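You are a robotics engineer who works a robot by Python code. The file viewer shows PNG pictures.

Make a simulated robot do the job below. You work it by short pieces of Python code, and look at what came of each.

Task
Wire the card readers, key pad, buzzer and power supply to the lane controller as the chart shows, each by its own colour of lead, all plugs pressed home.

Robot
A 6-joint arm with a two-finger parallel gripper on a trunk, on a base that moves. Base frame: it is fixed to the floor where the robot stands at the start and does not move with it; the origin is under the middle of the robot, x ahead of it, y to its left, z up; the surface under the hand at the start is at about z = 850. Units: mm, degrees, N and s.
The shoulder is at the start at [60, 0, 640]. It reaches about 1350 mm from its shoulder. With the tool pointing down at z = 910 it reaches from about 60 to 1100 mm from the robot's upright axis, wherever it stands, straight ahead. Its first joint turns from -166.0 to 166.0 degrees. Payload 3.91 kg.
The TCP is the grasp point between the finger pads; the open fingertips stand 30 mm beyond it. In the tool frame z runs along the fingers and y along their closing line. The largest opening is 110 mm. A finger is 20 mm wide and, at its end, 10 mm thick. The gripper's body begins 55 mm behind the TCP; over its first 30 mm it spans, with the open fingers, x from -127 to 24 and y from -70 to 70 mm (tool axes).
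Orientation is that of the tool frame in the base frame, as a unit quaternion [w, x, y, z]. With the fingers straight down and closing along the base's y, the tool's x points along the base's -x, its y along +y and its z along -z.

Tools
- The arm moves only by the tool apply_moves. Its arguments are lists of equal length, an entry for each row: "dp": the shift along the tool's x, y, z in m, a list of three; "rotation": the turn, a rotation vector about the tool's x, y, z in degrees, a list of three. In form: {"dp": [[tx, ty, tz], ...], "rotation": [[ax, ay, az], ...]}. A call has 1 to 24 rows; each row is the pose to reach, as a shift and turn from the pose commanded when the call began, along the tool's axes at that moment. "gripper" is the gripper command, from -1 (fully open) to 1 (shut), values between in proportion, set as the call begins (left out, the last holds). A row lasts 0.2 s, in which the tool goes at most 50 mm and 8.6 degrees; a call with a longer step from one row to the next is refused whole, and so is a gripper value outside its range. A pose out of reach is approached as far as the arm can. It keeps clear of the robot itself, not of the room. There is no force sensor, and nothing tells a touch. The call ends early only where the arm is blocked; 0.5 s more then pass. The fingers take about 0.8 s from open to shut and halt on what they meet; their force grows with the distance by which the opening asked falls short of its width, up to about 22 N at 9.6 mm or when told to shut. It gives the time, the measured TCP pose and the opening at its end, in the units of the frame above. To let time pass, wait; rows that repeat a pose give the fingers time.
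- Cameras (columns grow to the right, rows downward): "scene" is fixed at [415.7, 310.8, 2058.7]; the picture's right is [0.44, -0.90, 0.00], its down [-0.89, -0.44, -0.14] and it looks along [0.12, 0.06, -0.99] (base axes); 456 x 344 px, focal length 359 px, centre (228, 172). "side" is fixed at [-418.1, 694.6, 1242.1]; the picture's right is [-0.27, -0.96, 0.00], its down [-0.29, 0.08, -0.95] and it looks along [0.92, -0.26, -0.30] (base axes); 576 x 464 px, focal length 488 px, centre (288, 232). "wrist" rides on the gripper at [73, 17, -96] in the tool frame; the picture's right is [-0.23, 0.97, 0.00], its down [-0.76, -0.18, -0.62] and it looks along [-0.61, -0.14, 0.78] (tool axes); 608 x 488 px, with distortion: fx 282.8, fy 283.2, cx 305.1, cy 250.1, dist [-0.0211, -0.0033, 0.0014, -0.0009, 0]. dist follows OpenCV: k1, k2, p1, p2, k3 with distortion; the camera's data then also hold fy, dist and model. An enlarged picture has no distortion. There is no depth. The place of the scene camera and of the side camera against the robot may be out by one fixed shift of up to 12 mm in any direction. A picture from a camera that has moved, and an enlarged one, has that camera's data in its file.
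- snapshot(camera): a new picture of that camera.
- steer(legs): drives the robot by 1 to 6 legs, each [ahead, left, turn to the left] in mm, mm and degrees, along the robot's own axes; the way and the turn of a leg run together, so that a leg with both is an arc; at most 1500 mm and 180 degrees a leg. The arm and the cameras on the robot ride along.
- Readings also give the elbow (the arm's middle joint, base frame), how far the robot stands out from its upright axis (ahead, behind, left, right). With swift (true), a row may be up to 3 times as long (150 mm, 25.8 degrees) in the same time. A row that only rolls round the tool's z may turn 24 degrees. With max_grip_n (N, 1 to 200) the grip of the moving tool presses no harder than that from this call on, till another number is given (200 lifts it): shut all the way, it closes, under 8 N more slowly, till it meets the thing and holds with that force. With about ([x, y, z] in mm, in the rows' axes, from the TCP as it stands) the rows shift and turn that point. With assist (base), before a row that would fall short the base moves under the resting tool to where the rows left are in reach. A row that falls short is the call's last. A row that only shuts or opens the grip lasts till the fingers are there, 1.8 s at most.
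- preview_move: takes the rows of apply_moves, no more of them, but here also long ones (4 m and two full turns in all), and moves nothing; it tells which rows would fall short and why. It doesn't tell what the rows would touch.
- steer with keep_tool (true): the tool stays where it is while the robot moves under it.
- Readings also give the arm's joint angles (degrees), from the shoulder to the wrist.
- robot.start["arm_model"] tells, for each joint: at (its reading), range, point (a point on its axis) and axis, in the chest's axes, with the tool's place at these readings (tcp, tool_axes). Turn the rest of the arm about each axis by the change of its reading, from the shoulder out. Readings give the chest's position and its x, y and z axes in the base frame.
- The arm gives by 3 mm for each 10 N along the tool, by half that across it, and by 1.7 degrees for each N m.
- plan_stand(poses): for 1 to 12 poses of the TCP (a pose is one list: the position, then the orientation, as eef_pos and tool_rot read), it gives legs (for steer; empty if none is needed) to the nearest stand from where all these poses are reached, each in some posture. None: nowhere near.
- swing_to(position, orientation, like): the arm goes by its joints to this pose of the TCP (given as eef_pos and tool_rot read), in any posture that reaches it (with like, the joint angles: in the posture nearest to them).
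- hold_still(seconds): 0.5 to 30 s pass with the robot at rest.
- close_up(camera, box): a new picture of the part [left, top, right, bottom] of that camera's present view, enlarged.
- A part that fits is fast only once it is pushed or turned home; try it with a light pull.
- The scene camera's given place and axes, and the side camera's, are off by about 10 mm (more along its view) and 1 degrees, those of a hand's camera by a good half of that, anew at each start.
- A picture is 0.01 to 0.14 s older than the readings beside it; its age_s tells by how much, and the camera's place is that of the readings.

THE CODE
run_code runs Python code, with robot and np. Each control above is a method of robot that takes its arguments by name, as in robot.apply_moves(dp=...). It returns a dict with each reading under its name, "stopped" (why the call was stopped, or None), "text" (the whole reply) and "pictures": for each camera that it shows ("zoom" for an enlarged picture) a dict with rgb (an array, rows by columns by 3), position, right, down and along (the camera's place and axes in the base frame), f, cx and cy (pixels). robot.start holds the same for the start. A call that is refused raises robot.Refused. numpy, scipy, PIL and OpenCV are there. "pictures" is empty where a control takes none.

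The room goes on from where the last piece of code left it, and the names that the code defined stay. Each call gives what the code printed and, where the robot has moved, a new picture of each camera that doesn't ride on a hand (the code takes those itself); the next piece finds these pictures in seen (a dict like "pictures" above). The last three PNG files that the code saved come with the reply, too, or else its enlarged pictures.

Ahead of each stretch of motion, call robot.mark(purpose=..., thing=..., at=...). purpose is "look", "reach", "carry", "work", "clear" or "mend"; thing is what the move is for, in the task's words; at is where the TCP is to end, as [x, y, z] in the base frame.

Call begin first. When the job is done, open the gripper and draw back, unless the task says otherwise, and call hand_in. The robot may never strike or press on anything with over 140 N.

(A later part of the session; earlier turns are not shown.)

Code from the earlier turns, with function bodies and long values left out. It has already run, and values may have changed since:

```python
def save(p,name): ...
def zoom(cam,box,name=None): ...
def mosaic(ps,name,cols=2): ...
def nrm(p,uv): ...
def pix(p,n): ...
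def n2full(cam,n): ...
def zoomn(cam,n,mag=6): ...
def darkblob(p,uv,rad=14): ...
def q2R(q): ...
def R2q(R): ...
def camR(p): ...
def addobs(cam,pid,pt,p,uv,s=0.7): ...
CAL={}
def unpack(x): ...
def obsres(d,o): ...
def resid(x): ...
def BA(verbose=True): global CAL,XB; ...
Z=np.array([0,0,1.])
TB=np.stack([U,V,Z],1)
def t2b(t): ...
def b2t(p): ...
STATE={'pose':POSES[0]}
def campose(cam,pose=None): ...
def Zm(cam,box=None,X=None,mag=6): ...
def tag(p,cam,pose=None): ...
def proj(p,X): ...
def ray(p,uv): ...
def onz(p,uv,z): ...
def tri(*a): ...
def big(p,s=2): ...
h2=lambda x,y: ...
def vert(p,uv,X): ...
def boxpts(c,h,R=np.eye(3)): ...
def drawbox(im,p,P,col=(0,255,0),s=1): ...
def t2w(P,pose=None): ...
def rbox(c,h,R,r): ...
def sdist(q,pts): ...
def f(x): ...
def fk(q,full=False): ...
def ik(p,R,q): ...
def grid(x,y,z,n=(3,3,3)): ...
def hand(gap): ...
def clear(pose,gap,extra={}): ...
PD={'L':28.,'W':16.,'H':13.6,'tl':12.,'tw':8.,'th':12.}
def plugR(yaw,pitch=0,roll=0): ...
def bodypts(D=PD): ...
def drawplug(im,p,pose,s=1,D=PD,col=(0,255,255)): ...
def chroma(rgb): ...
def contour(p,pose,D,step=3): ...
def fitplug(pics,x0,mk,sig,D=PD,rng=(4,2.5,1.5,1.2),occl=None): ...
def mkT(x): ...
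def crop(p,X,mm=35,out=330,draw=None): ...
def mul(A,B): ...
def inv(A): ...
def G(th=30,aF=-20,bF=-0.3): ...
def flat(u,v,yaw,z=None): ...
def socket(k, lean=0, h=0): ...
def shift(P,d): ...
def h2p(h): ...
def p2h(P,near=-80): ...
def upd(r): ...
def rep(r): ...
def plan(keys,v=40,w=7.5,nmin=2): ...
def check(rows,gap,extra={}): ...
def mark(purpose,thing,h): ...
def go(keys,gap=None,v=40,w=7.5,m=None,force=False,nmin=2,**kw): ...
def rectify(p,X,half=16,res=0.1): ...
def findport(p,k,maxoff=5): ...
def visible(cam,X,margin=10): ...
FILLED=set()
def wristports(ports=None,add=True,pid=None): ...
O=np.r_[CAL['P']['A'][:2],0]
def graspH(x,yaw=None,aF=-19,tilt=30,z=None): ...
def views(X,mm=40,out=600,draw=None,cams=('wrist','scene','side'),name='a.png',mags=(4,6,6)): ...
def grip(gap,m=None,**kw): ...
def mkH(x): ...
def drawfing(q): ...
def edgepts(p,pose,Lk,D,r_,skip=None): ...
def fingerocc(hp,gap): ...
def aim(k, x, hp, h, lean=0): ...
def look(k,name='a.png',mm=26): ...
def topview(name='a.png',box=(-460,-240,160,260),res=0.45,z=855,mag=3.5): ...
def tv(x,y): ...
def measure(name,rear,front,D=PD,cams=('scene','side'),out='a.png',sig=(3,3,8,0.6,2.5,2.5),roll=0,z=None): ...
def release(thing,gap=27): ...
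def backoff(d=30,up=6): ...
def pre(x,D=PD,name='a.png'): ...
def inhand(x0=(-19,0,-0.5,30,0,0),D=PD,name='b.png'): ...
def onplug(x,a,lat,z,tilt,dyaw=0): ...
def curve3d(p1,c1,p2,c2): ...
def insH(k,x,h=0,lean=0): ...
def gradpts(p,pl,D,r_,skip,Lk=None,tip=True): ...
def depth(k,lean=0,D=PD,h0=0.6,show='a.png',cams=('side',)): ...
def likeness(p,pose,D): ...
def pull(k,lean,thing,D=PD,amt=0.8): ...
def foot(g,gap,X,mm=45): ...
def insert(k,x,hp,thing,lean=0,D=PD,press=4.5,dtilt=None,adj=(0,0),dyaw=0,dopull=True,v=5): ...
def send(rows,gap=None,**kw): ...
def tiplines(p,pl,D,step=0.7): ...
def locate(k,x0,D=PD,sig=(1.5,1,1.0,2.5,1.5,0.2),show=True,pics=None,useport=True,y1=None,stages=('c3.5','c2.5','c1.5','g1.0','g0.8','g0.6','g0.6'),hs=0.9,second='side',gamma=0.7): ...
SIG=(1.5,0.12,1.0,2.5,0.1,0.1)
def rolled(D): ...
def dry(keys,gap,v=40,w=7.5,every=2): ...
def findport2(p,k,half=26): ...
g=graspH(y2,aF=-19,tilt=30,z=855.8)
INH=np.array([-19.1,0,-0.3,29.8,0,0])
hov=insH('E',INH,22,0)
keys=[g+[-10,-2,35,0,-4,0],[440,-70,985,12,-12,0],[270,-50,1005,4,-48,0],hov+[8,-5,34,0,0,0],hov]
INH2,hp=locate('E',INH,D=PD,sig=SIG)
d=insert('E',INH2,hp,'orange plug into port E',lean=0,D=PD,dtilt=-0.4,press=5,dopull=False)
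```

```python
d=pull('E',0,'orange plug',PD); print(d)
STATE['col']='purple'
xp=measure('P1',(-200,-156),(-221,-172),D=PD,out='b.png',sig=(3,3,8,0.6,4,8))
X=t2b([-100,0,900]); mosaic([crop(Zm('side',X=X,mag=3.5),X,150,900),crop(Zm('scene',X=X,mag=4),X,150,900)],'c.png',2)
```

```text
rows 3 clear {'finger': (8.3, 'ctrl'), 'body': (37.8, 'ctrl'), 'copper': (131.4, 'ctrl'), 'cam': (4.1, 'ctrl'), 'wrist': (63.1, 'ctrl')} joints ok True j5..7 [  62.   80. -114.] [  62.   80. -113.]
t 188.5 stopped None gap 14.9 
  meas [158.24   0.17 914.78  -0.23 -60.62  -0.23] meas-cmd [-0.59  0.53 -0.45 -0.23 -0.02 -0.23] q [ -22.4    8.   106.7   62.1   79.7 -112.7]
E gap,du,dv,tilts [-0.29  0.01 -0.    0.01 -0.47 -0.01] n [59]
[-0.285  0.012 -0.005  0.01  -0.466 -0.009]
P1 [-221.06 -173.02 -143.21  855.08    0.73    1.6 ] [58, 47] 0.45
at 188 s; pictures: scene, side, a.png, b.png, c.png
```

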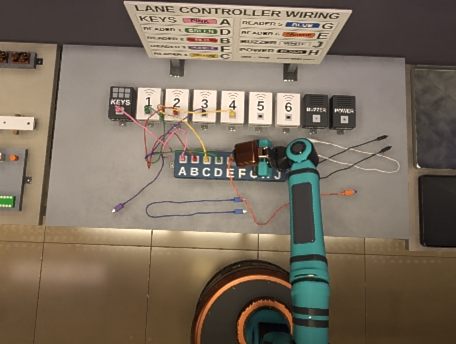

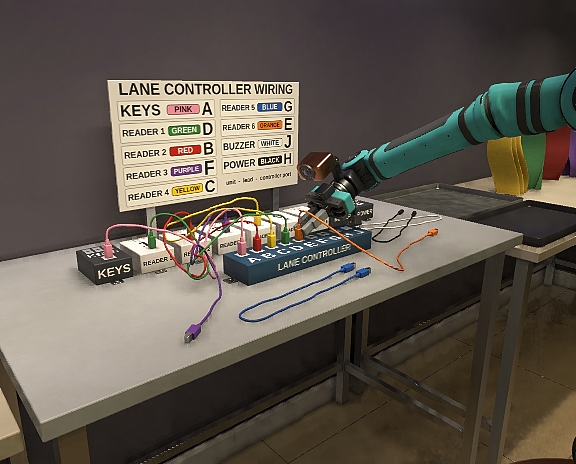

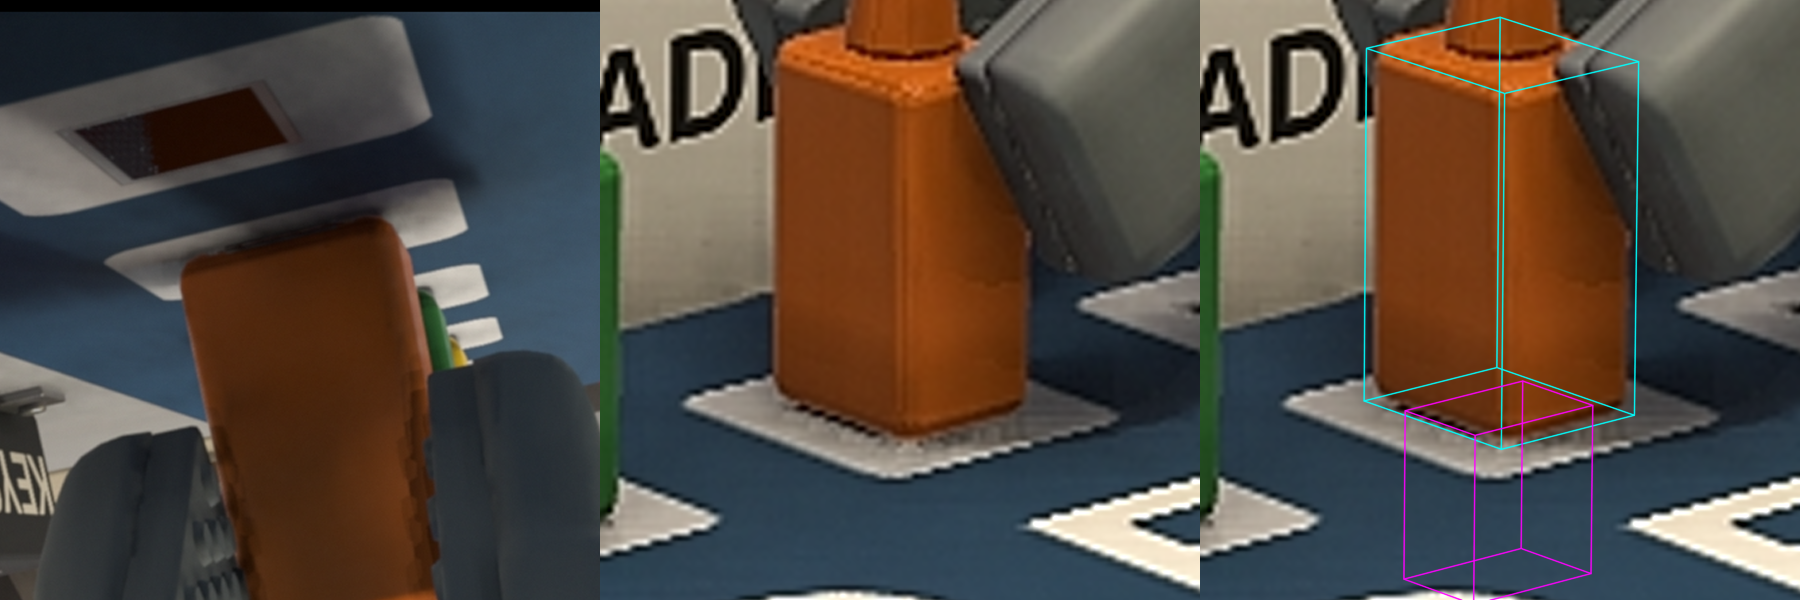

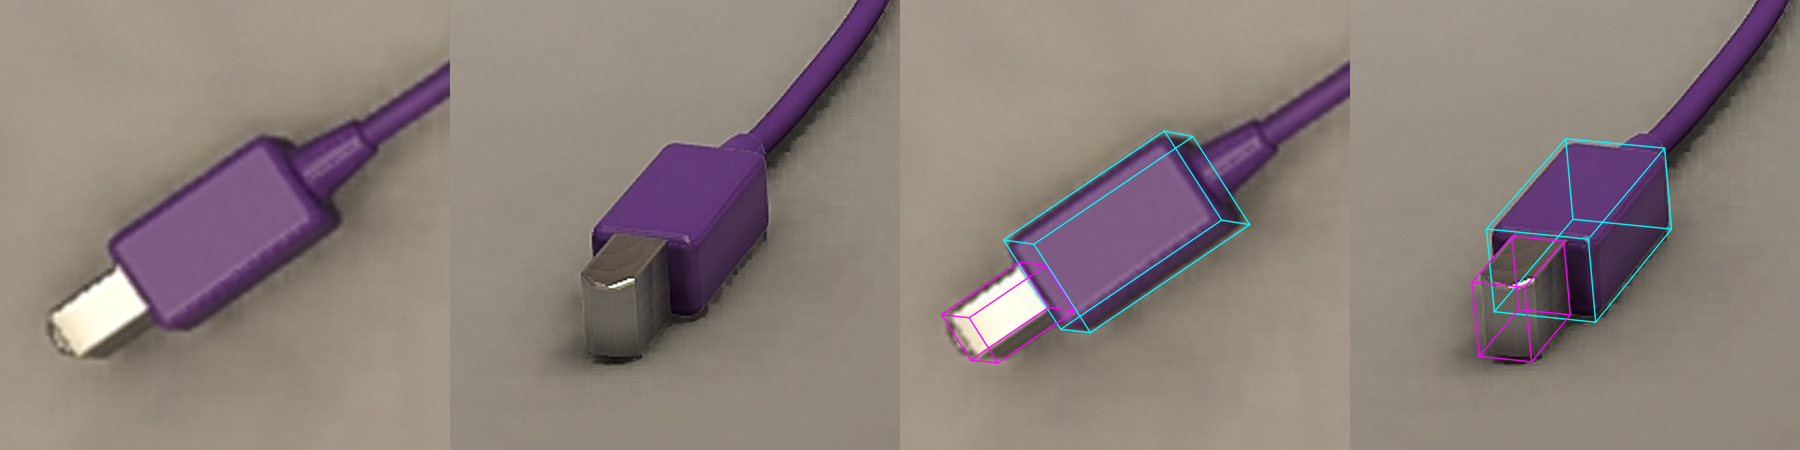

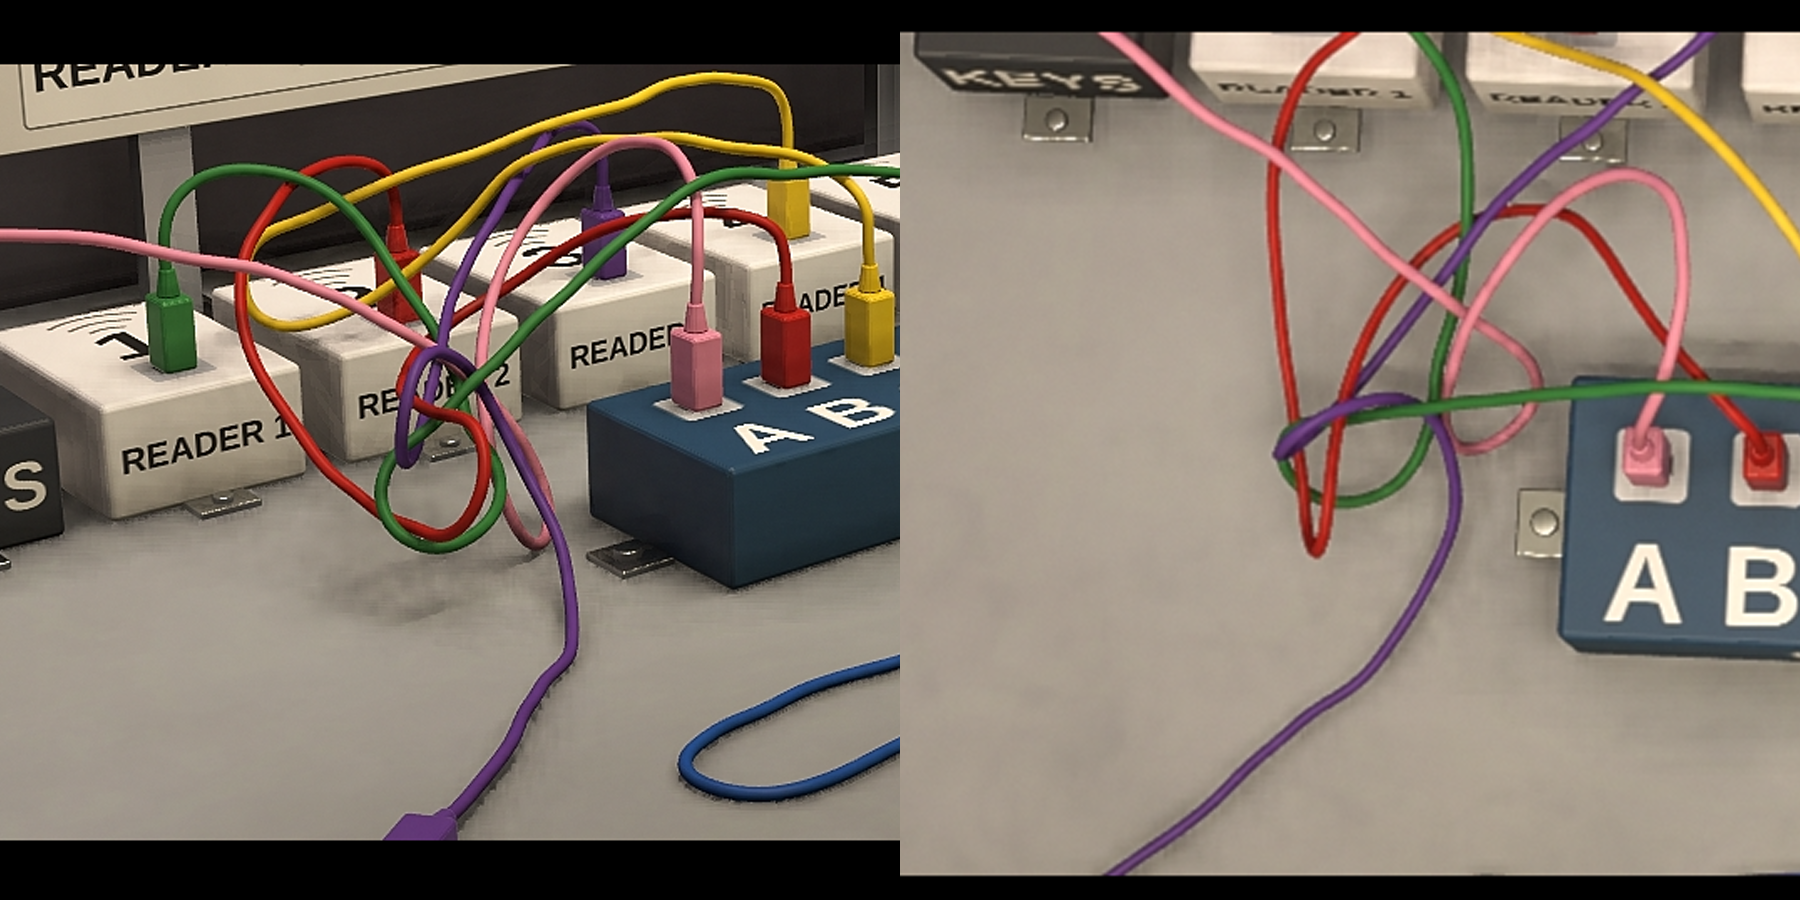

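```python
FILLED.add('E')
g=graspH(xp,aF=-19,tilt=30,z=855.8)-np.array([-0.3,-0.3,0,0,0,0])
print(clear(h2p(g),30))
keys=[backoff(30,12),[165,-60,1025,-28,-42,0],[-60,-145,985,-105,4,0],g+[0,0,24,0,0,0]]
dry(keys,30)
print(np.round([(t2w(P,h2p(g))-O)@TB for n,P in hand(30).items() if n=='copper'][0].min(0)),np.round([(t2w(P,h2p(g))-O)@TB for n,P in hand(30).items() if n=='copper'][0].max(0)))
```

```text
{'finger': (1.8, 'table'), 'body': (68.4, 'table'), 'copper': (9.5, 'table'), 'cam': (158.2, 'table'), 'wrist': (118.3, 'ctrl')}
0 [176.  -0. 929.   0. -61.   0.] [ -20.    8.  106.   61.   82. -113.] ('cam', (23.3, 'ctrl'))
2 [180. -19. 990.  -8. -55.   0.] [ -21.    2.  105.   57.   77. -101.] ('finger', (87.5, 'ctrl'))
4 [ 172.  -46. 1018.  -21.  -47.   -0.] [-25.  -5. 106.  48.  68. -84.] ('finger', (117.1, 'ctrl'))
6 [ 159.  -68. 1025.  -33.  -39.   -0.] [-30.  -9. 107.  34.  61. -62.] ('finger', (124.5, 'ctrl'))
8 [ 134.  -86. 1022.  -46.  -31.    0.] [-38. -11. 106.  18.  58. -36.] ('finger', (124.1, 'ctrl'))
10 [  99. -102. 1018.  -59.  -24.   -0.] [-47.  -9. 104.   4.  62. -10.] ('finger', (125.4, 'ctrl'))
12 [  57. -117. 1011.  -72.  -16.    0.] [-54.  -6. 101.  -3.  70.  11.] ('finger', (126.4, 'ctrl'))
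14 [  12. -130. 1002.  -84.   -9.    0.] [-58.  -2.  96.  -4.  78.  29.] ('finger', (124.0, 'ctrl'))
16 [ -33. -140.  992.  -97.   -1.    0.] [-61.   3.  92.  -1.  84.  44.] ('finger', (120.8, 'ctrl'))
18 [ -76. -148.  979. -110.    7.    0.] [-62.   6.  89.   6.  88.  57.] ('finger', (121.6, 'ctrl'))
20 [-122. -154.  951. -122.   15.    0.] [-63.   9.  89.  14.  87.  69.] ('copper', (96.2, 'ctrl'))
22 [-170. -159.  911. -134.   24.   -0.] [-63.  12.  92.  24.  81.  78.] ('copper', (45.9, 'ctrl'))
24 [-206. -161.  880. -143.   30.    0.] [-63.  13.  95.  31.  74.  83.] ('finger', (25.8, 'table'))
[-134. -107.  858.] [-53. -30. 932.]
at 188 s; pictures: none, as the robot has not moved
```

```python
release('orange plug',28)
r=go(keys,gap=30,v=[25,42,45,38],w=8.2,m=('reach','purple plug'))
y=pre(xp,PD,'a.png')
X=CAL['P']['D']+10*Z; mosaic([crop(Zm('side',X=X),X,70,800)],'b.png',1)
```

```text
t 189.2 stopped None gap 27.6 
  meas [158.4    0.11 917.36  -0.7  -60.36  -0.66] meas-cmd [-0.44  0.48  2.14 -0.7   0.24 -0.66] q [ -22.4    8.   106.6   61.9   79.8 -112.4]
rows 24 clear {'finger': (20.3, 'ctrl'), 'body': (49.9, 'ctrl'), 'copper': (33.5, 'table'), 'cam': (16.1, 'ctrl'), 'wrist': (76.2, 'ctrl')} joints ok True j5..7 [  -4.   58. -113.] [62. 88. 83.]
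t 194.5 stopped None gap 30.1 
  meas [-205.55 -162.52  879.19 -143.66   29.87    0.7 ] meas-cmd [-0.01 -1.18 -0.61 -0.44 -0.13  0.7 ] q [-63.6  12.9  94.6  31.2  73.9  83.3]
plug [-220.71 -172.37 -142.2   860.52    0.6    -1.  ] [64] aF -18.74 lateral 0.59 dyaw -1.0
at 194 s; pictures: scene, side, a.png, b.png
```

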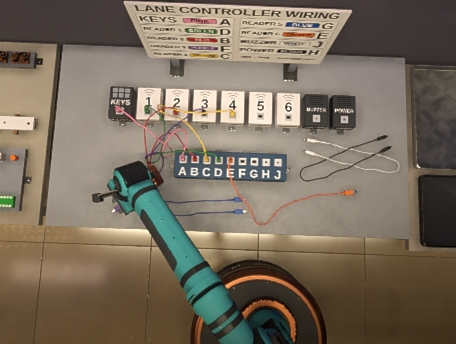

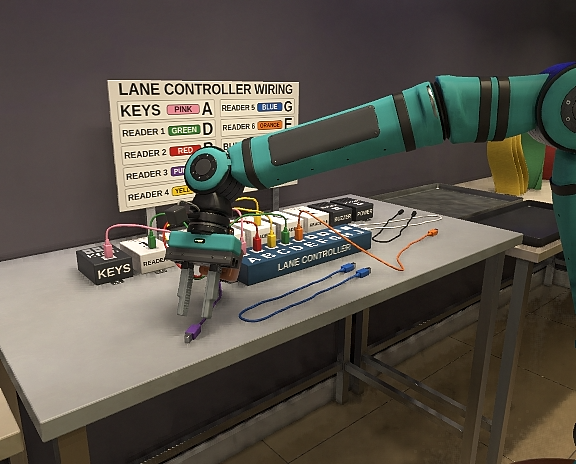

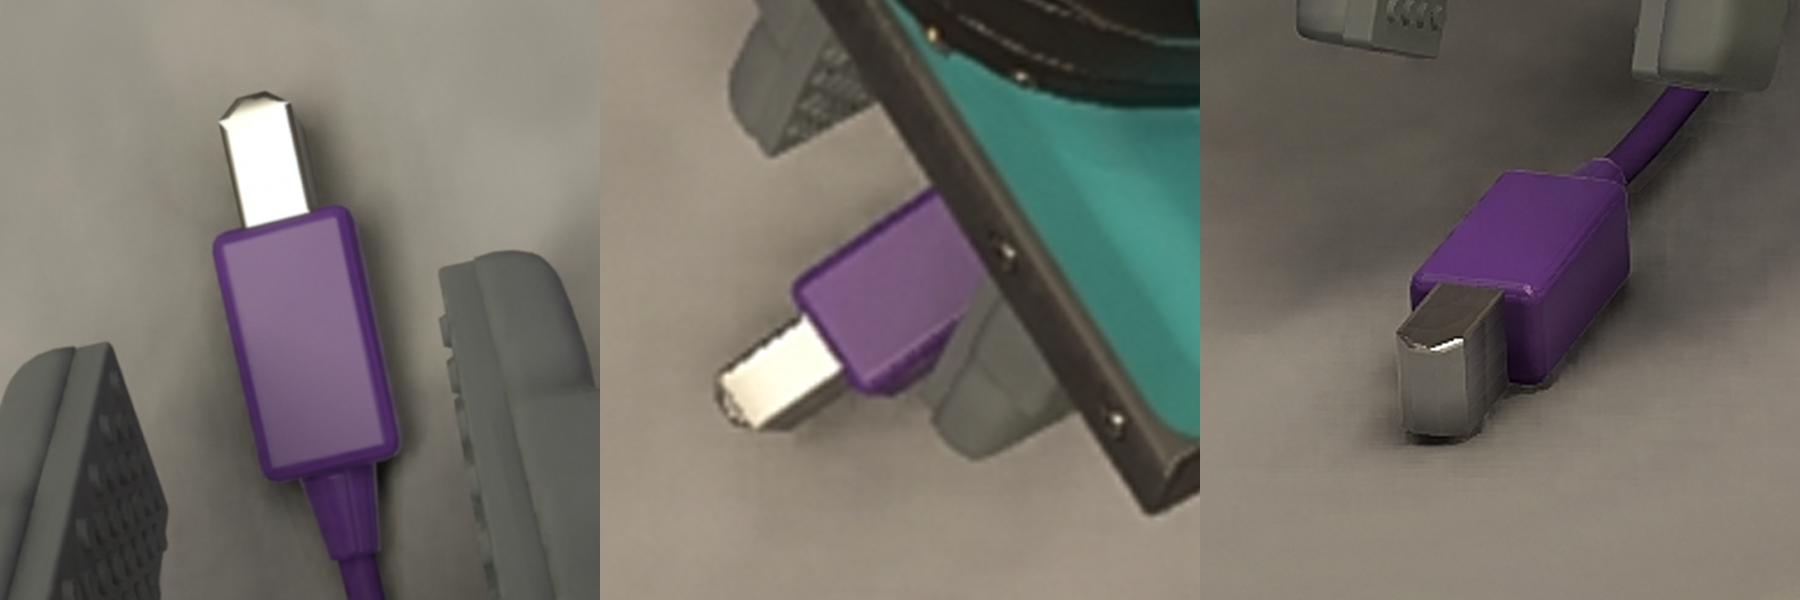

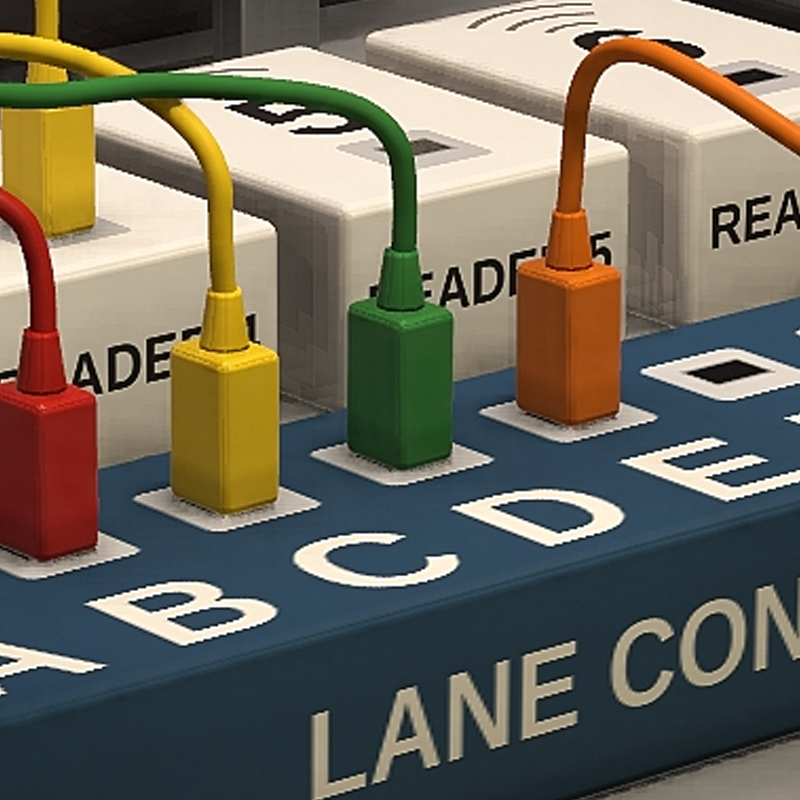

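```python
y2=np.array([-220.8,-172.5,-142.6])
g=graspH(y2,aF=-18.5,tilt=30,z=855.7)
r=go([g],v=14,m=('reach','purple plug'),force=True)
assert abs(p2h(STATE['meas'])[2]-g[2])<4
r=grip(0)
INH=inhand((-19,0,-0.5,30,0,0),PD,'b.png')
INH=np.array([INH[0],0,0.0,29.8,0,0]); hov=insH('F',INH,22,0); print(hov)
keys=[g+[4,4,35,2,-4,0],[-150,-110,975,-120,5,0],[-40,-45,1035,-80,-22,0],[90,-8,1040,-35,-48,0],hov+[-10,0,62,-6,2,0],hov]
dry(keys,15)
```

```text
rows 3 clear {'finger': (1.7, 'table'), 'body': (68.3, 'table'), 'copper': (9.4, 'table'), 'cam': (158.1, 'table'), 'wrist': (118.8, 'ctrl')} joints ok True j5..7 [31. 72. 81.] [32. 73. 82.]
t 195.5 stopped None gap 29.6 
  meas [-206.65 -161.12  854.42 -143.3    30.      0.63] meas-cmd [-0.54  0.14 -1.28 -0.7  -0.    0.63] q [-63.6  13.7  96.2  31.6  72.1  81.5]
t 196.1 stopped None gap 14.9 
  meas [-206.06 -160.98  854.82 -143.21   29.98    0.72] meas-cmd [ 0.04  0.29 -0.88 -0.61 -0.02  0.72] q [-63.6  13.7  96.2  31.6  72.3  81.5]
inhand [-17.68   0.74  -4.79  29.94  -6.06   0.15] [53] 1.0
[195.02   -0.145 933.719   0.    -60.2     0.   ]
0 [-204. -159.  877. -142.   28.    0.] [-64.  13.  94.  29.  74.  83.] ('finger', (23.3, 'table'))
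2 [-183. -139.  936. -133.   17.    0.] [-65.  14.  86.  17.  83.  81.] ('finger', (84.5, 'table'))
4 [-155. -114.  971. -122.    6.    0.] [-65.  13.  81.   6.  87.  72.] ('finger', (120.6, 'table'))
6 [-123.  -91.  997. -110.   -3.    0.] [-65.  12.  81.  -2.  86.  61.] ('finger', (130.1, 'ctrl'))
8 [ -89.  -69. 1019.  -98.  -11.    0.] [-64.   9.  83.  -8.  81.  47.] ('finger', (132.5, 'ctrl'))
10 [ -54.  -51. 1033.  -85.  -19.    0.] [-61.   5.  87. -10.  72.  33.] ('finger', (135.8, 'ctrl'))
12 [ -18.  -37. 1037.  -72.  -27.   -0.] [-57.   0.  93.  -7.  61.  17.] ('finger', (138.0, 'ctrl'))
14 [  18.  -24. 1038.  -60.  -35.    0.] [-51.  -3.  98.   3.  50.  -5.] ('finger', (138.8, 'ctrl'))
16 [  55.  -14. 1040.  -47.  -42.   -0.] [-43.  -5. 102.  24.  46. -36.] ('finger', (138.9, 'ctrl'))
18 [  96.   -7. 1040.  -33.  -49.   -0.] [-34.  -4. 103.  44.  53. -66.] ('finger', (138.2, 'ctrl'))
20 [ 145.   -3. 1027.  -19.  -54.    0.] [-25.  -1. 103.  56.  67. -88.] ('finger', (124.6, 'ctrl'))
22 [187.  -0. 990.  -5. -59.   0.] [ -20.    5.  102.   60.   81. -105.] ('finger', (87.5, 'ctrl'))
24 [195.  -0. 934.   0. -60.   0.] [ -19.    8.  105.   60.   84. -113.] ('finger', (31.0, 'ctrl'))
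at 196 s; pictures: scene, side, b.png
```

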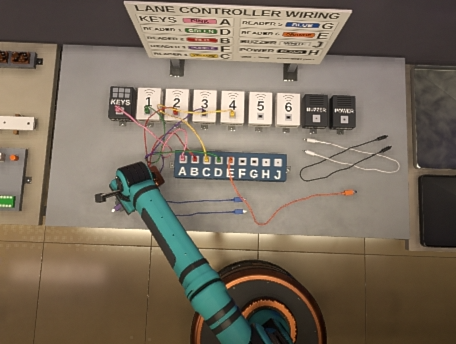

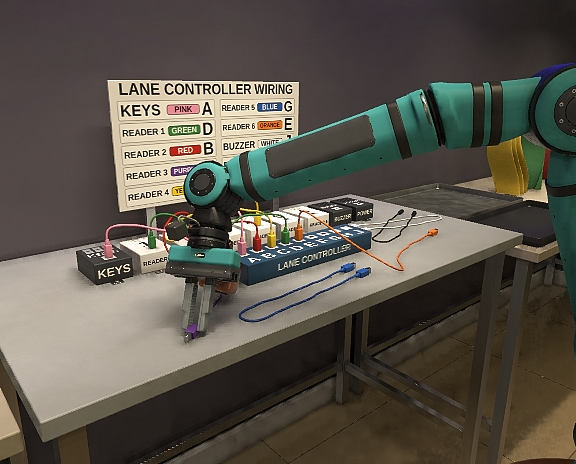

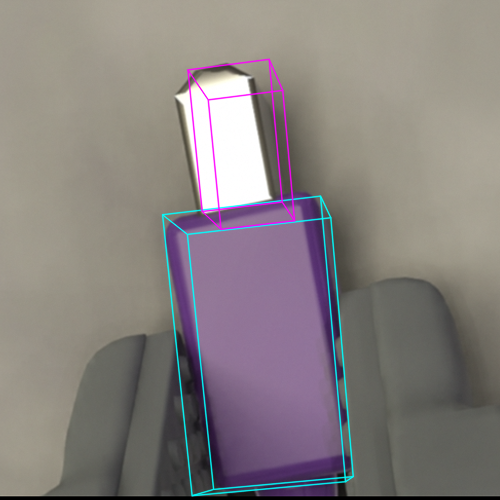

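```python
INH=np.array([-18.0,0,-0.2,29.8,0,0]); hov=insH('F',INH,22,0)
r=go(keys[:4],v=[25,32,30,26],w=7.5,m=('carry','purple plug'))
X=t2b([-20,30,950]); mosaic([crop(Zm('side',X=X,mag=3),X,190,900),crop(Zm('scene',X=X,mag=3),X,190,900)],'b.png',2)
```

```text
rows 20 clear {'finger': (15.2, 'table'), 'body': (83.0, 'table'), 'copper': (25.8, 'table'), 'cam': (171.3, 'table'), 'wrist': (133.4, 'ctrl')} joints ok True j5..7 [-10.  47. -63.] [42. 87. 83.]
t 200.6 stopped None gap 14.9 
  meas [  89.39   -7.92 1042.18  -35.22  -47.63   -0.17] meas-cmd [-0.61  0.08  2.18 -0.22  0.37 -0.17] q [-35.7  -4.5 102.7  41.   51.1 -61.2]
at 201 s; pictures: scene, side, b.png
```

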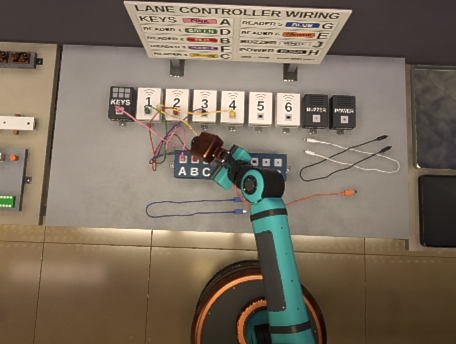

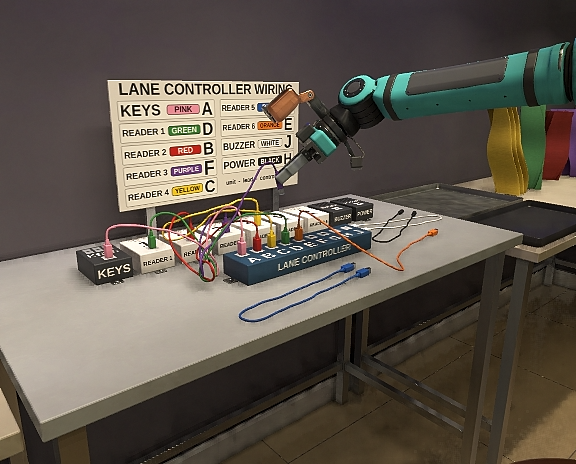

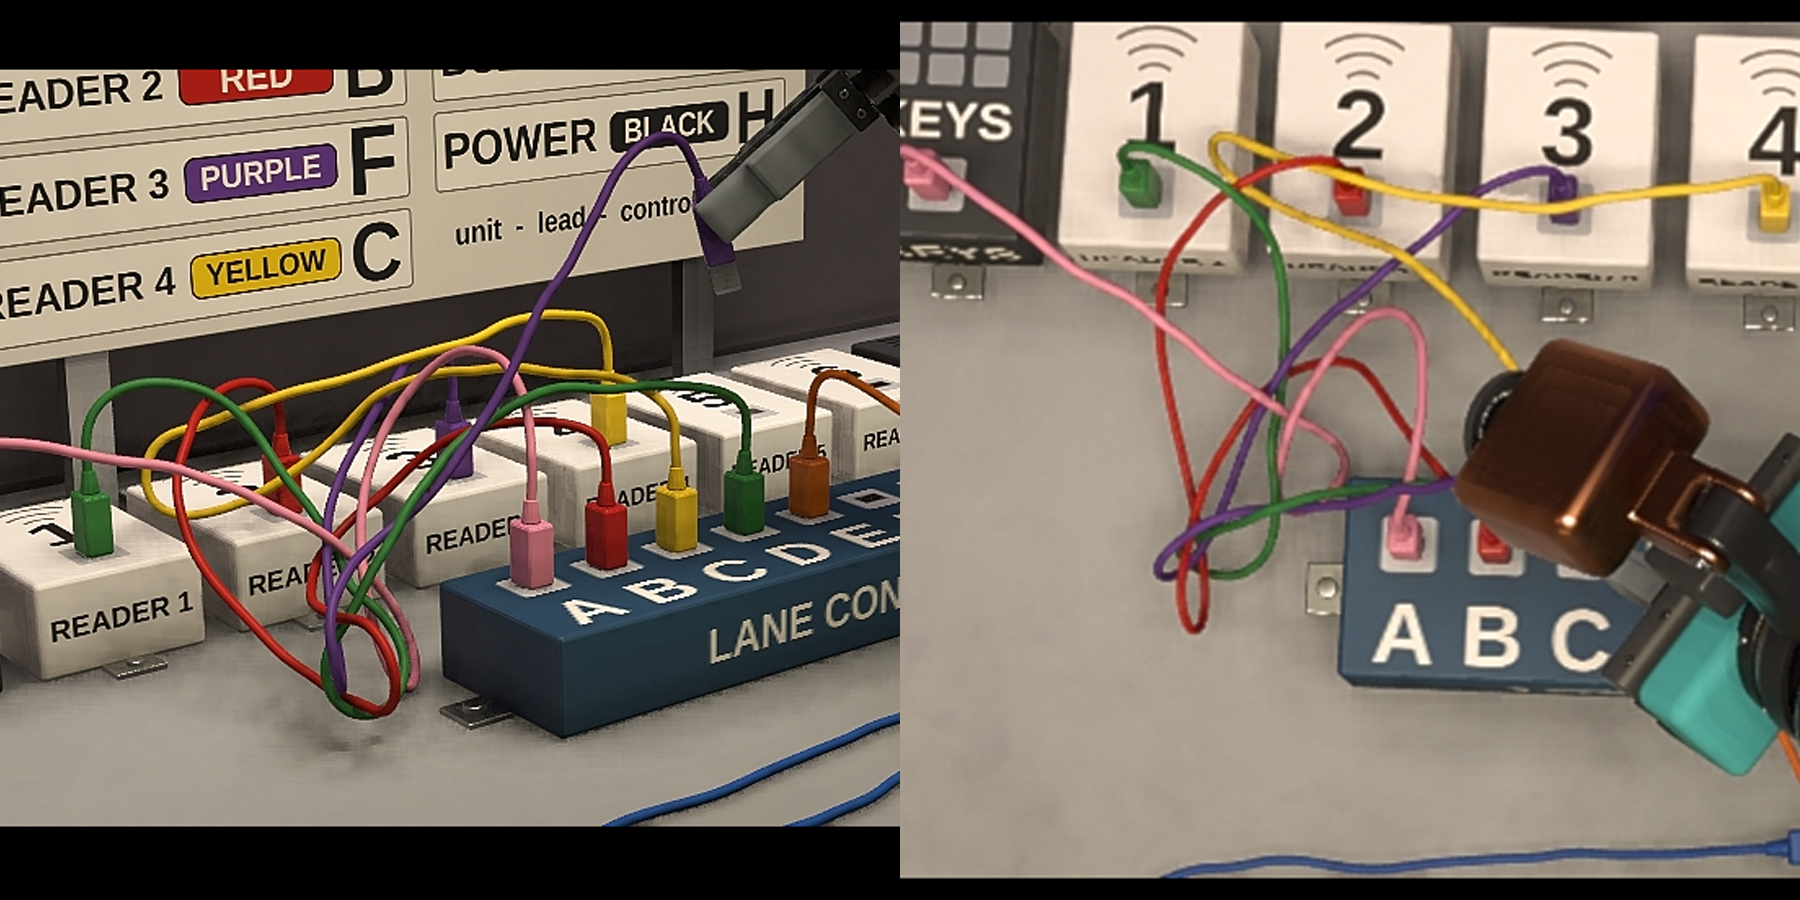

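```python
r=go([hov+[-10,0,66,-6,2,0],hov],v=[26,16],w=7,m=('carry','purple plug'))
X=t2b([20,30,950]); mosaic([crop(Zm('side',X=X,mag=2.6),X,220,900),crop(Zm('scene',X=X,mag=2.6),X,220,900)],'b.png',2)
INH2,hp=locate('F',INH,D=PD,sig=SIG)
```

```text
rows 10 clear {'finger': (31.4, 'ctrl'), 'body': (61.5, 'ctrl'), 'copper': (154.6, 'ctrl'), 'cam': (31.7, 'ctrl'), 'wrist': (95.2, 'ctrl')} joints ok True j5..7 [  46.   54. -113.] [ 61.  84. -69.]
t 203.2 stopped None gap 14.9 
  meas [194.31   0.32 934.58  -0.21 -59.73  -0.3 ] meas-cmd [-0.51  0.46  0.54 -0.21  0.47 -0.3 ] q [ -19.4    7.5  104.9   60.1   83.1 -111.9]
port in wrist [ 0.14  0.67 13.15  9.02]
n [55, 75] inhand [-18.84  -0.16  -0.08  27.44  -0.11  -0.  ] true-cmd [-0.02 -0.64  0.05 -0.1   0.03 -0.13] dil [ 0.3   0.23  0.1  -0.1  -0.08  0.29 -0.    0.  ]
tip-socket [ 1.19 -0.89  8.23] axis lean uv deg [ 2.39 -0.18] b dir 0.02
at 203 s; pictures: scene, side, b.png, a.png
```

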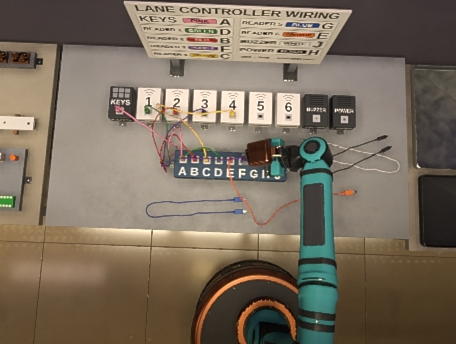

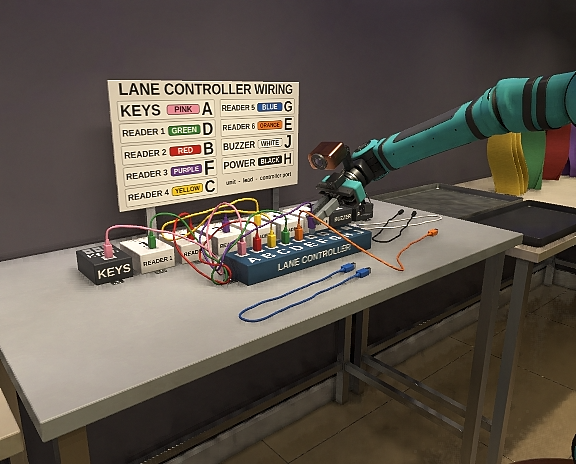

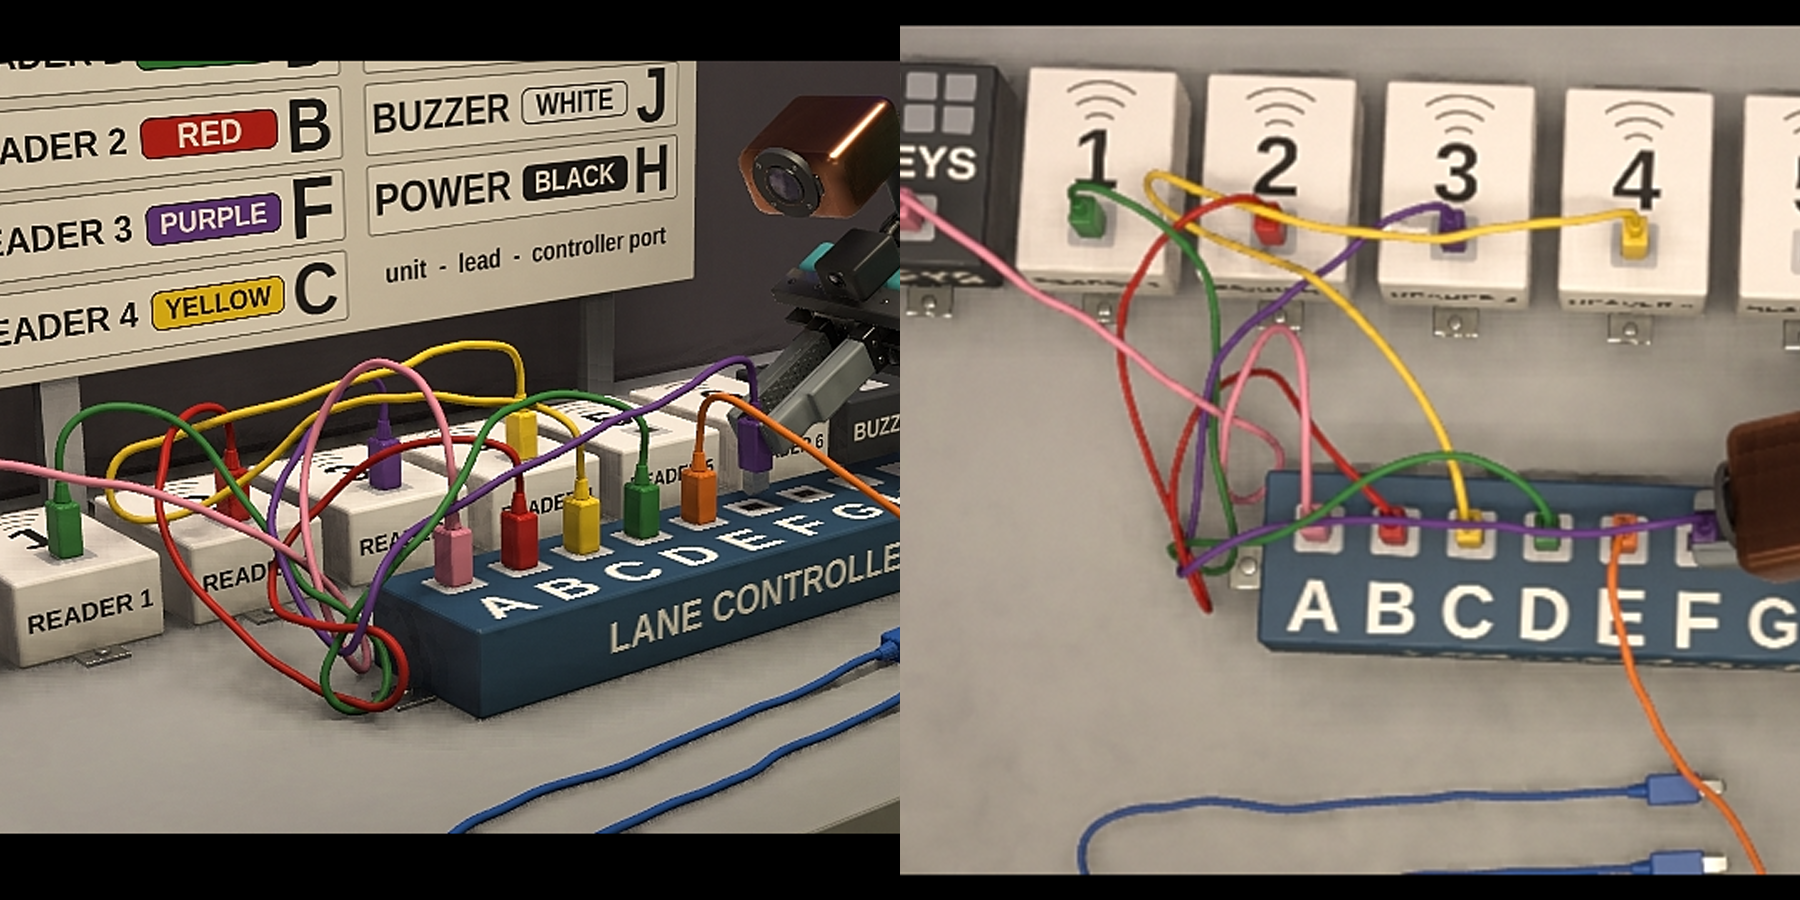

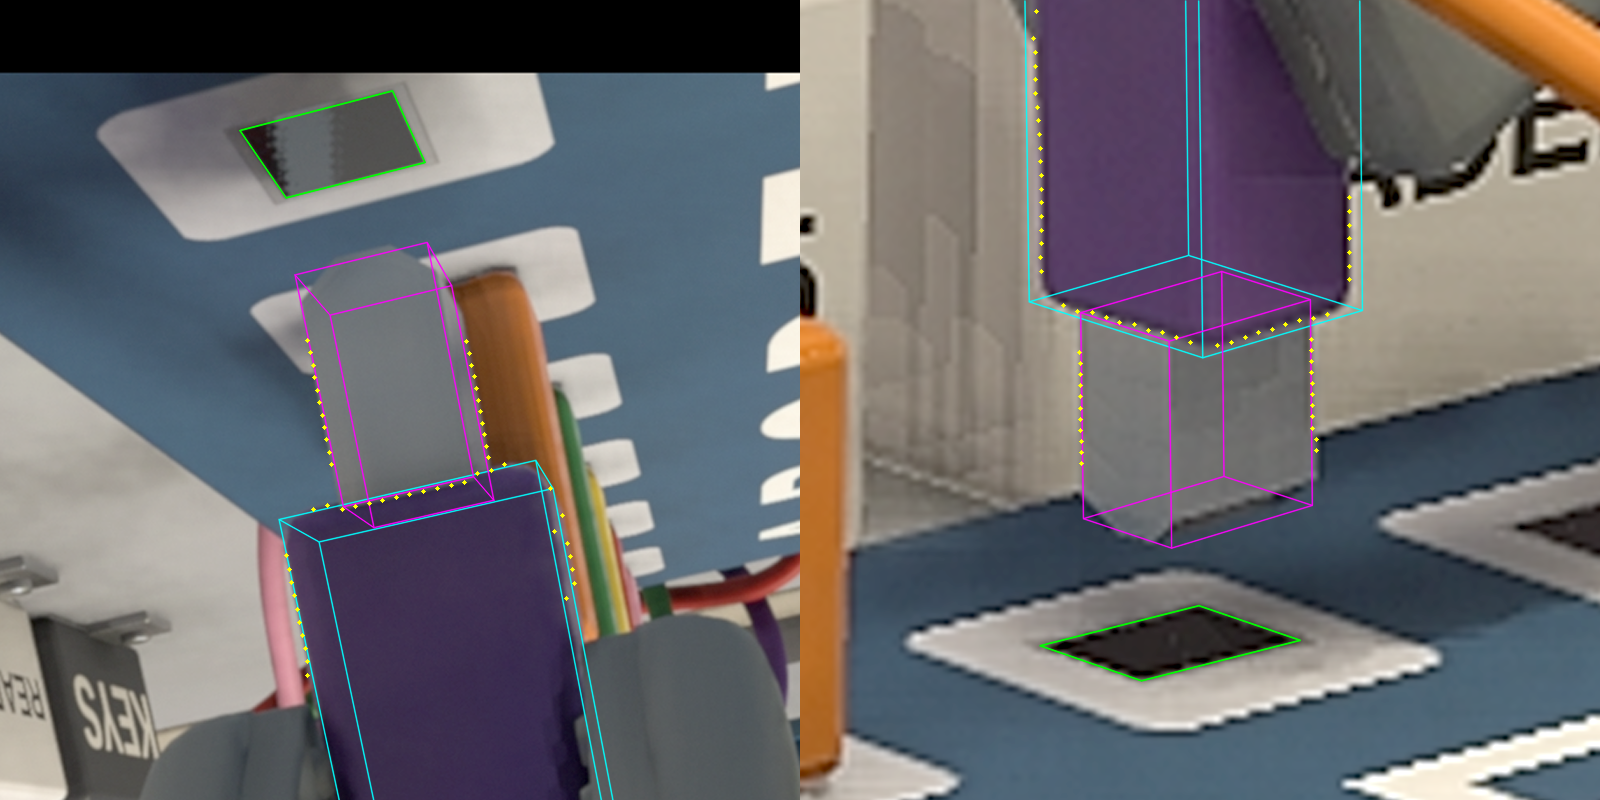

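```python
for dt in (-1.0,-1.5,-2.0,-2.4):
    h=insH('F',INH2,-5,0); h[4]=-60.2+dt; print(dt,clear(h2p(h),15))
h[4]=-60.2-1.8
assert clear(h2p(h),15)['cam'][0]>1.5
d=insert('F',INH2,hp,'purple plug into port F',lean=0,D=PD,dtilt=-1.8,press=5,dopull=False); print(d)
```

```text
-1.0 {'finger': (5.1, 'ctrl'), 'body': (33.7, 'ctrl'), 'copper': (128.1, 'ctrl'), 'cam': (7.0, 'ctrl'), 'wrist': (69.7, 'ctrl')}
-1.5 {'finger': (5.0, 'ctrl'), 'body': (33.0, 'ctrl'), 'copper': (127.9, 'ctrl'), 'cam': (6.6, 'ctrl'), 'wrist': (68.6, 'ctrl')}
-2.0 {'finger': (5.0, 'ctrl'), 'body': (32.2, 'ctrl'), 'copper': (127.7, 'ctrl'), 'cam': (5.5, 'ctrl'), 'wrist': (67.5, 'ctrl')}
-2.4 {'finger': (5.0, 'ctrl'), 'body': (31.6, 'ctrl'), 'copper': (127.5, 'ctrl'), 'cam': (4.8, 'ctrl'), 'wrist': (66.6, 'ctrl')}
dtilt -1.8 k0 [194.63   0.75 912.83   0.   -62.     0.  ]
rows 8 clear {'finger': (5.0, 'ctrl'), 'body': (32.5, 'ctrl'), 'copper': (127.7, 'ctrl'), 'cam': (5.7, 'ctrl'), 'wrist': (67.7, 'ctrl')} joints ok True j5..7 [  61.   83. -116.] [  62.   84. -113.]
t 204.9 stopped None gap 14.8 
  meas [194.25  -0.48 913.36  -0.41 -62.51  -0.61] meas-cmd [-0.38 -1.23  5.52 -0.41 -0.51 -0.61] q [ -18.9    8.7  106.8   62.6   83.1 -115.1]
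F gap,du,dv,tilts [-0.34 -0.05  0.01  1.12 -0.11  0.02] n [45]
[-0.338 -0.051  0.012  1.125 -0.106  0.018]
at 205 s; pictures: scene, side, b.png
```

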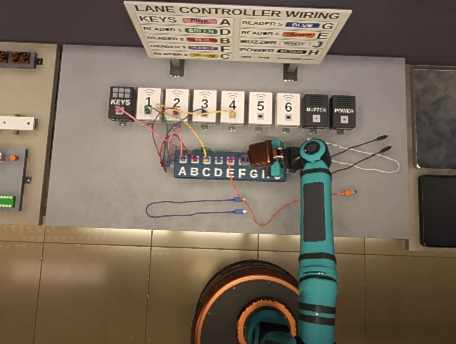

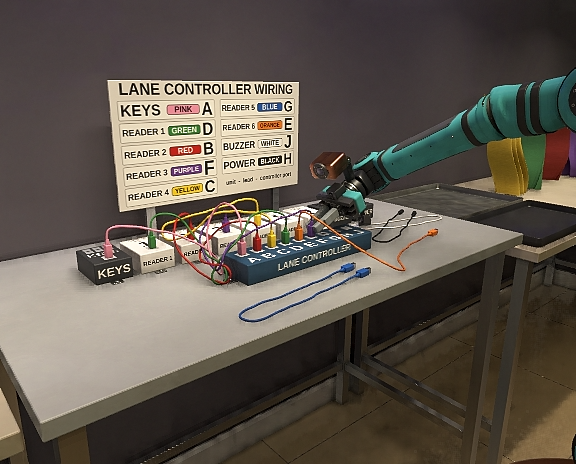

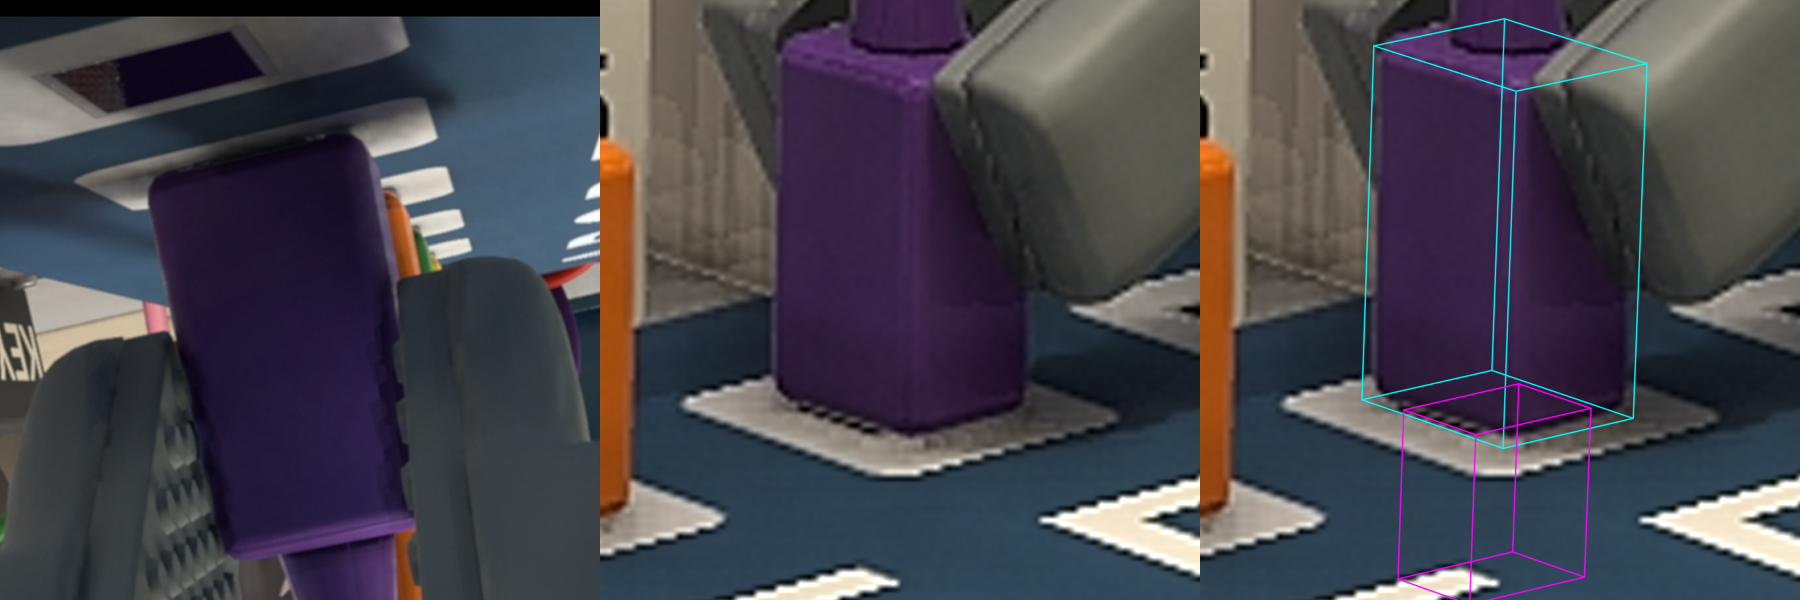

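```python
d=pull('F',0,'purple plug',PD); print(d)
STATE['col']='blue'
xb1=measure('B1',(173,-125),(200,-123),D=PD,out='b.png')
xb2=measure('B2',(177,-165),(204,-164),D=PD,out='c.png')
```

```text
rows 3 clear {'finger': (6.6, 'ctrl'), 'body': (34.1, 'ctrl'), 'copper': (129.3, 'ctrl'), 'cam': (6.3, 'ctrl'), 'wrist': (69.0, 'ctrl')} joints ok True j5..7 [  62.   83. -116.] [  62.   83. -116.]
t 205.8 stopped None gap 14.8 
  meas [194.09  -0.52 913.27  -0.75 -61.89  -1.04] meas-cmd [-0.54 -1.27 -0.36 -0.75  0.11 -1.04] q [ -19.     8.6  106.6   62.1   83.  -114.7]
F gap,du,dv,tilts [-0.3  -0.07  0.02  0.43 -0.3   0.07] n [52]
[-0.296 -0.072  0.019  0.435 -0.304  0.072]
B1 [ 200.61 -123.42    4.11  855.46   -0.66   -3.29] [41, 57] 0.15
B2 [ 203.99 -163.29    4.17  855.5    -0.55   -3.69] [54, 64] 0.22
at 206 s; pictures: scene, side, a.png, b.png, c.png
```

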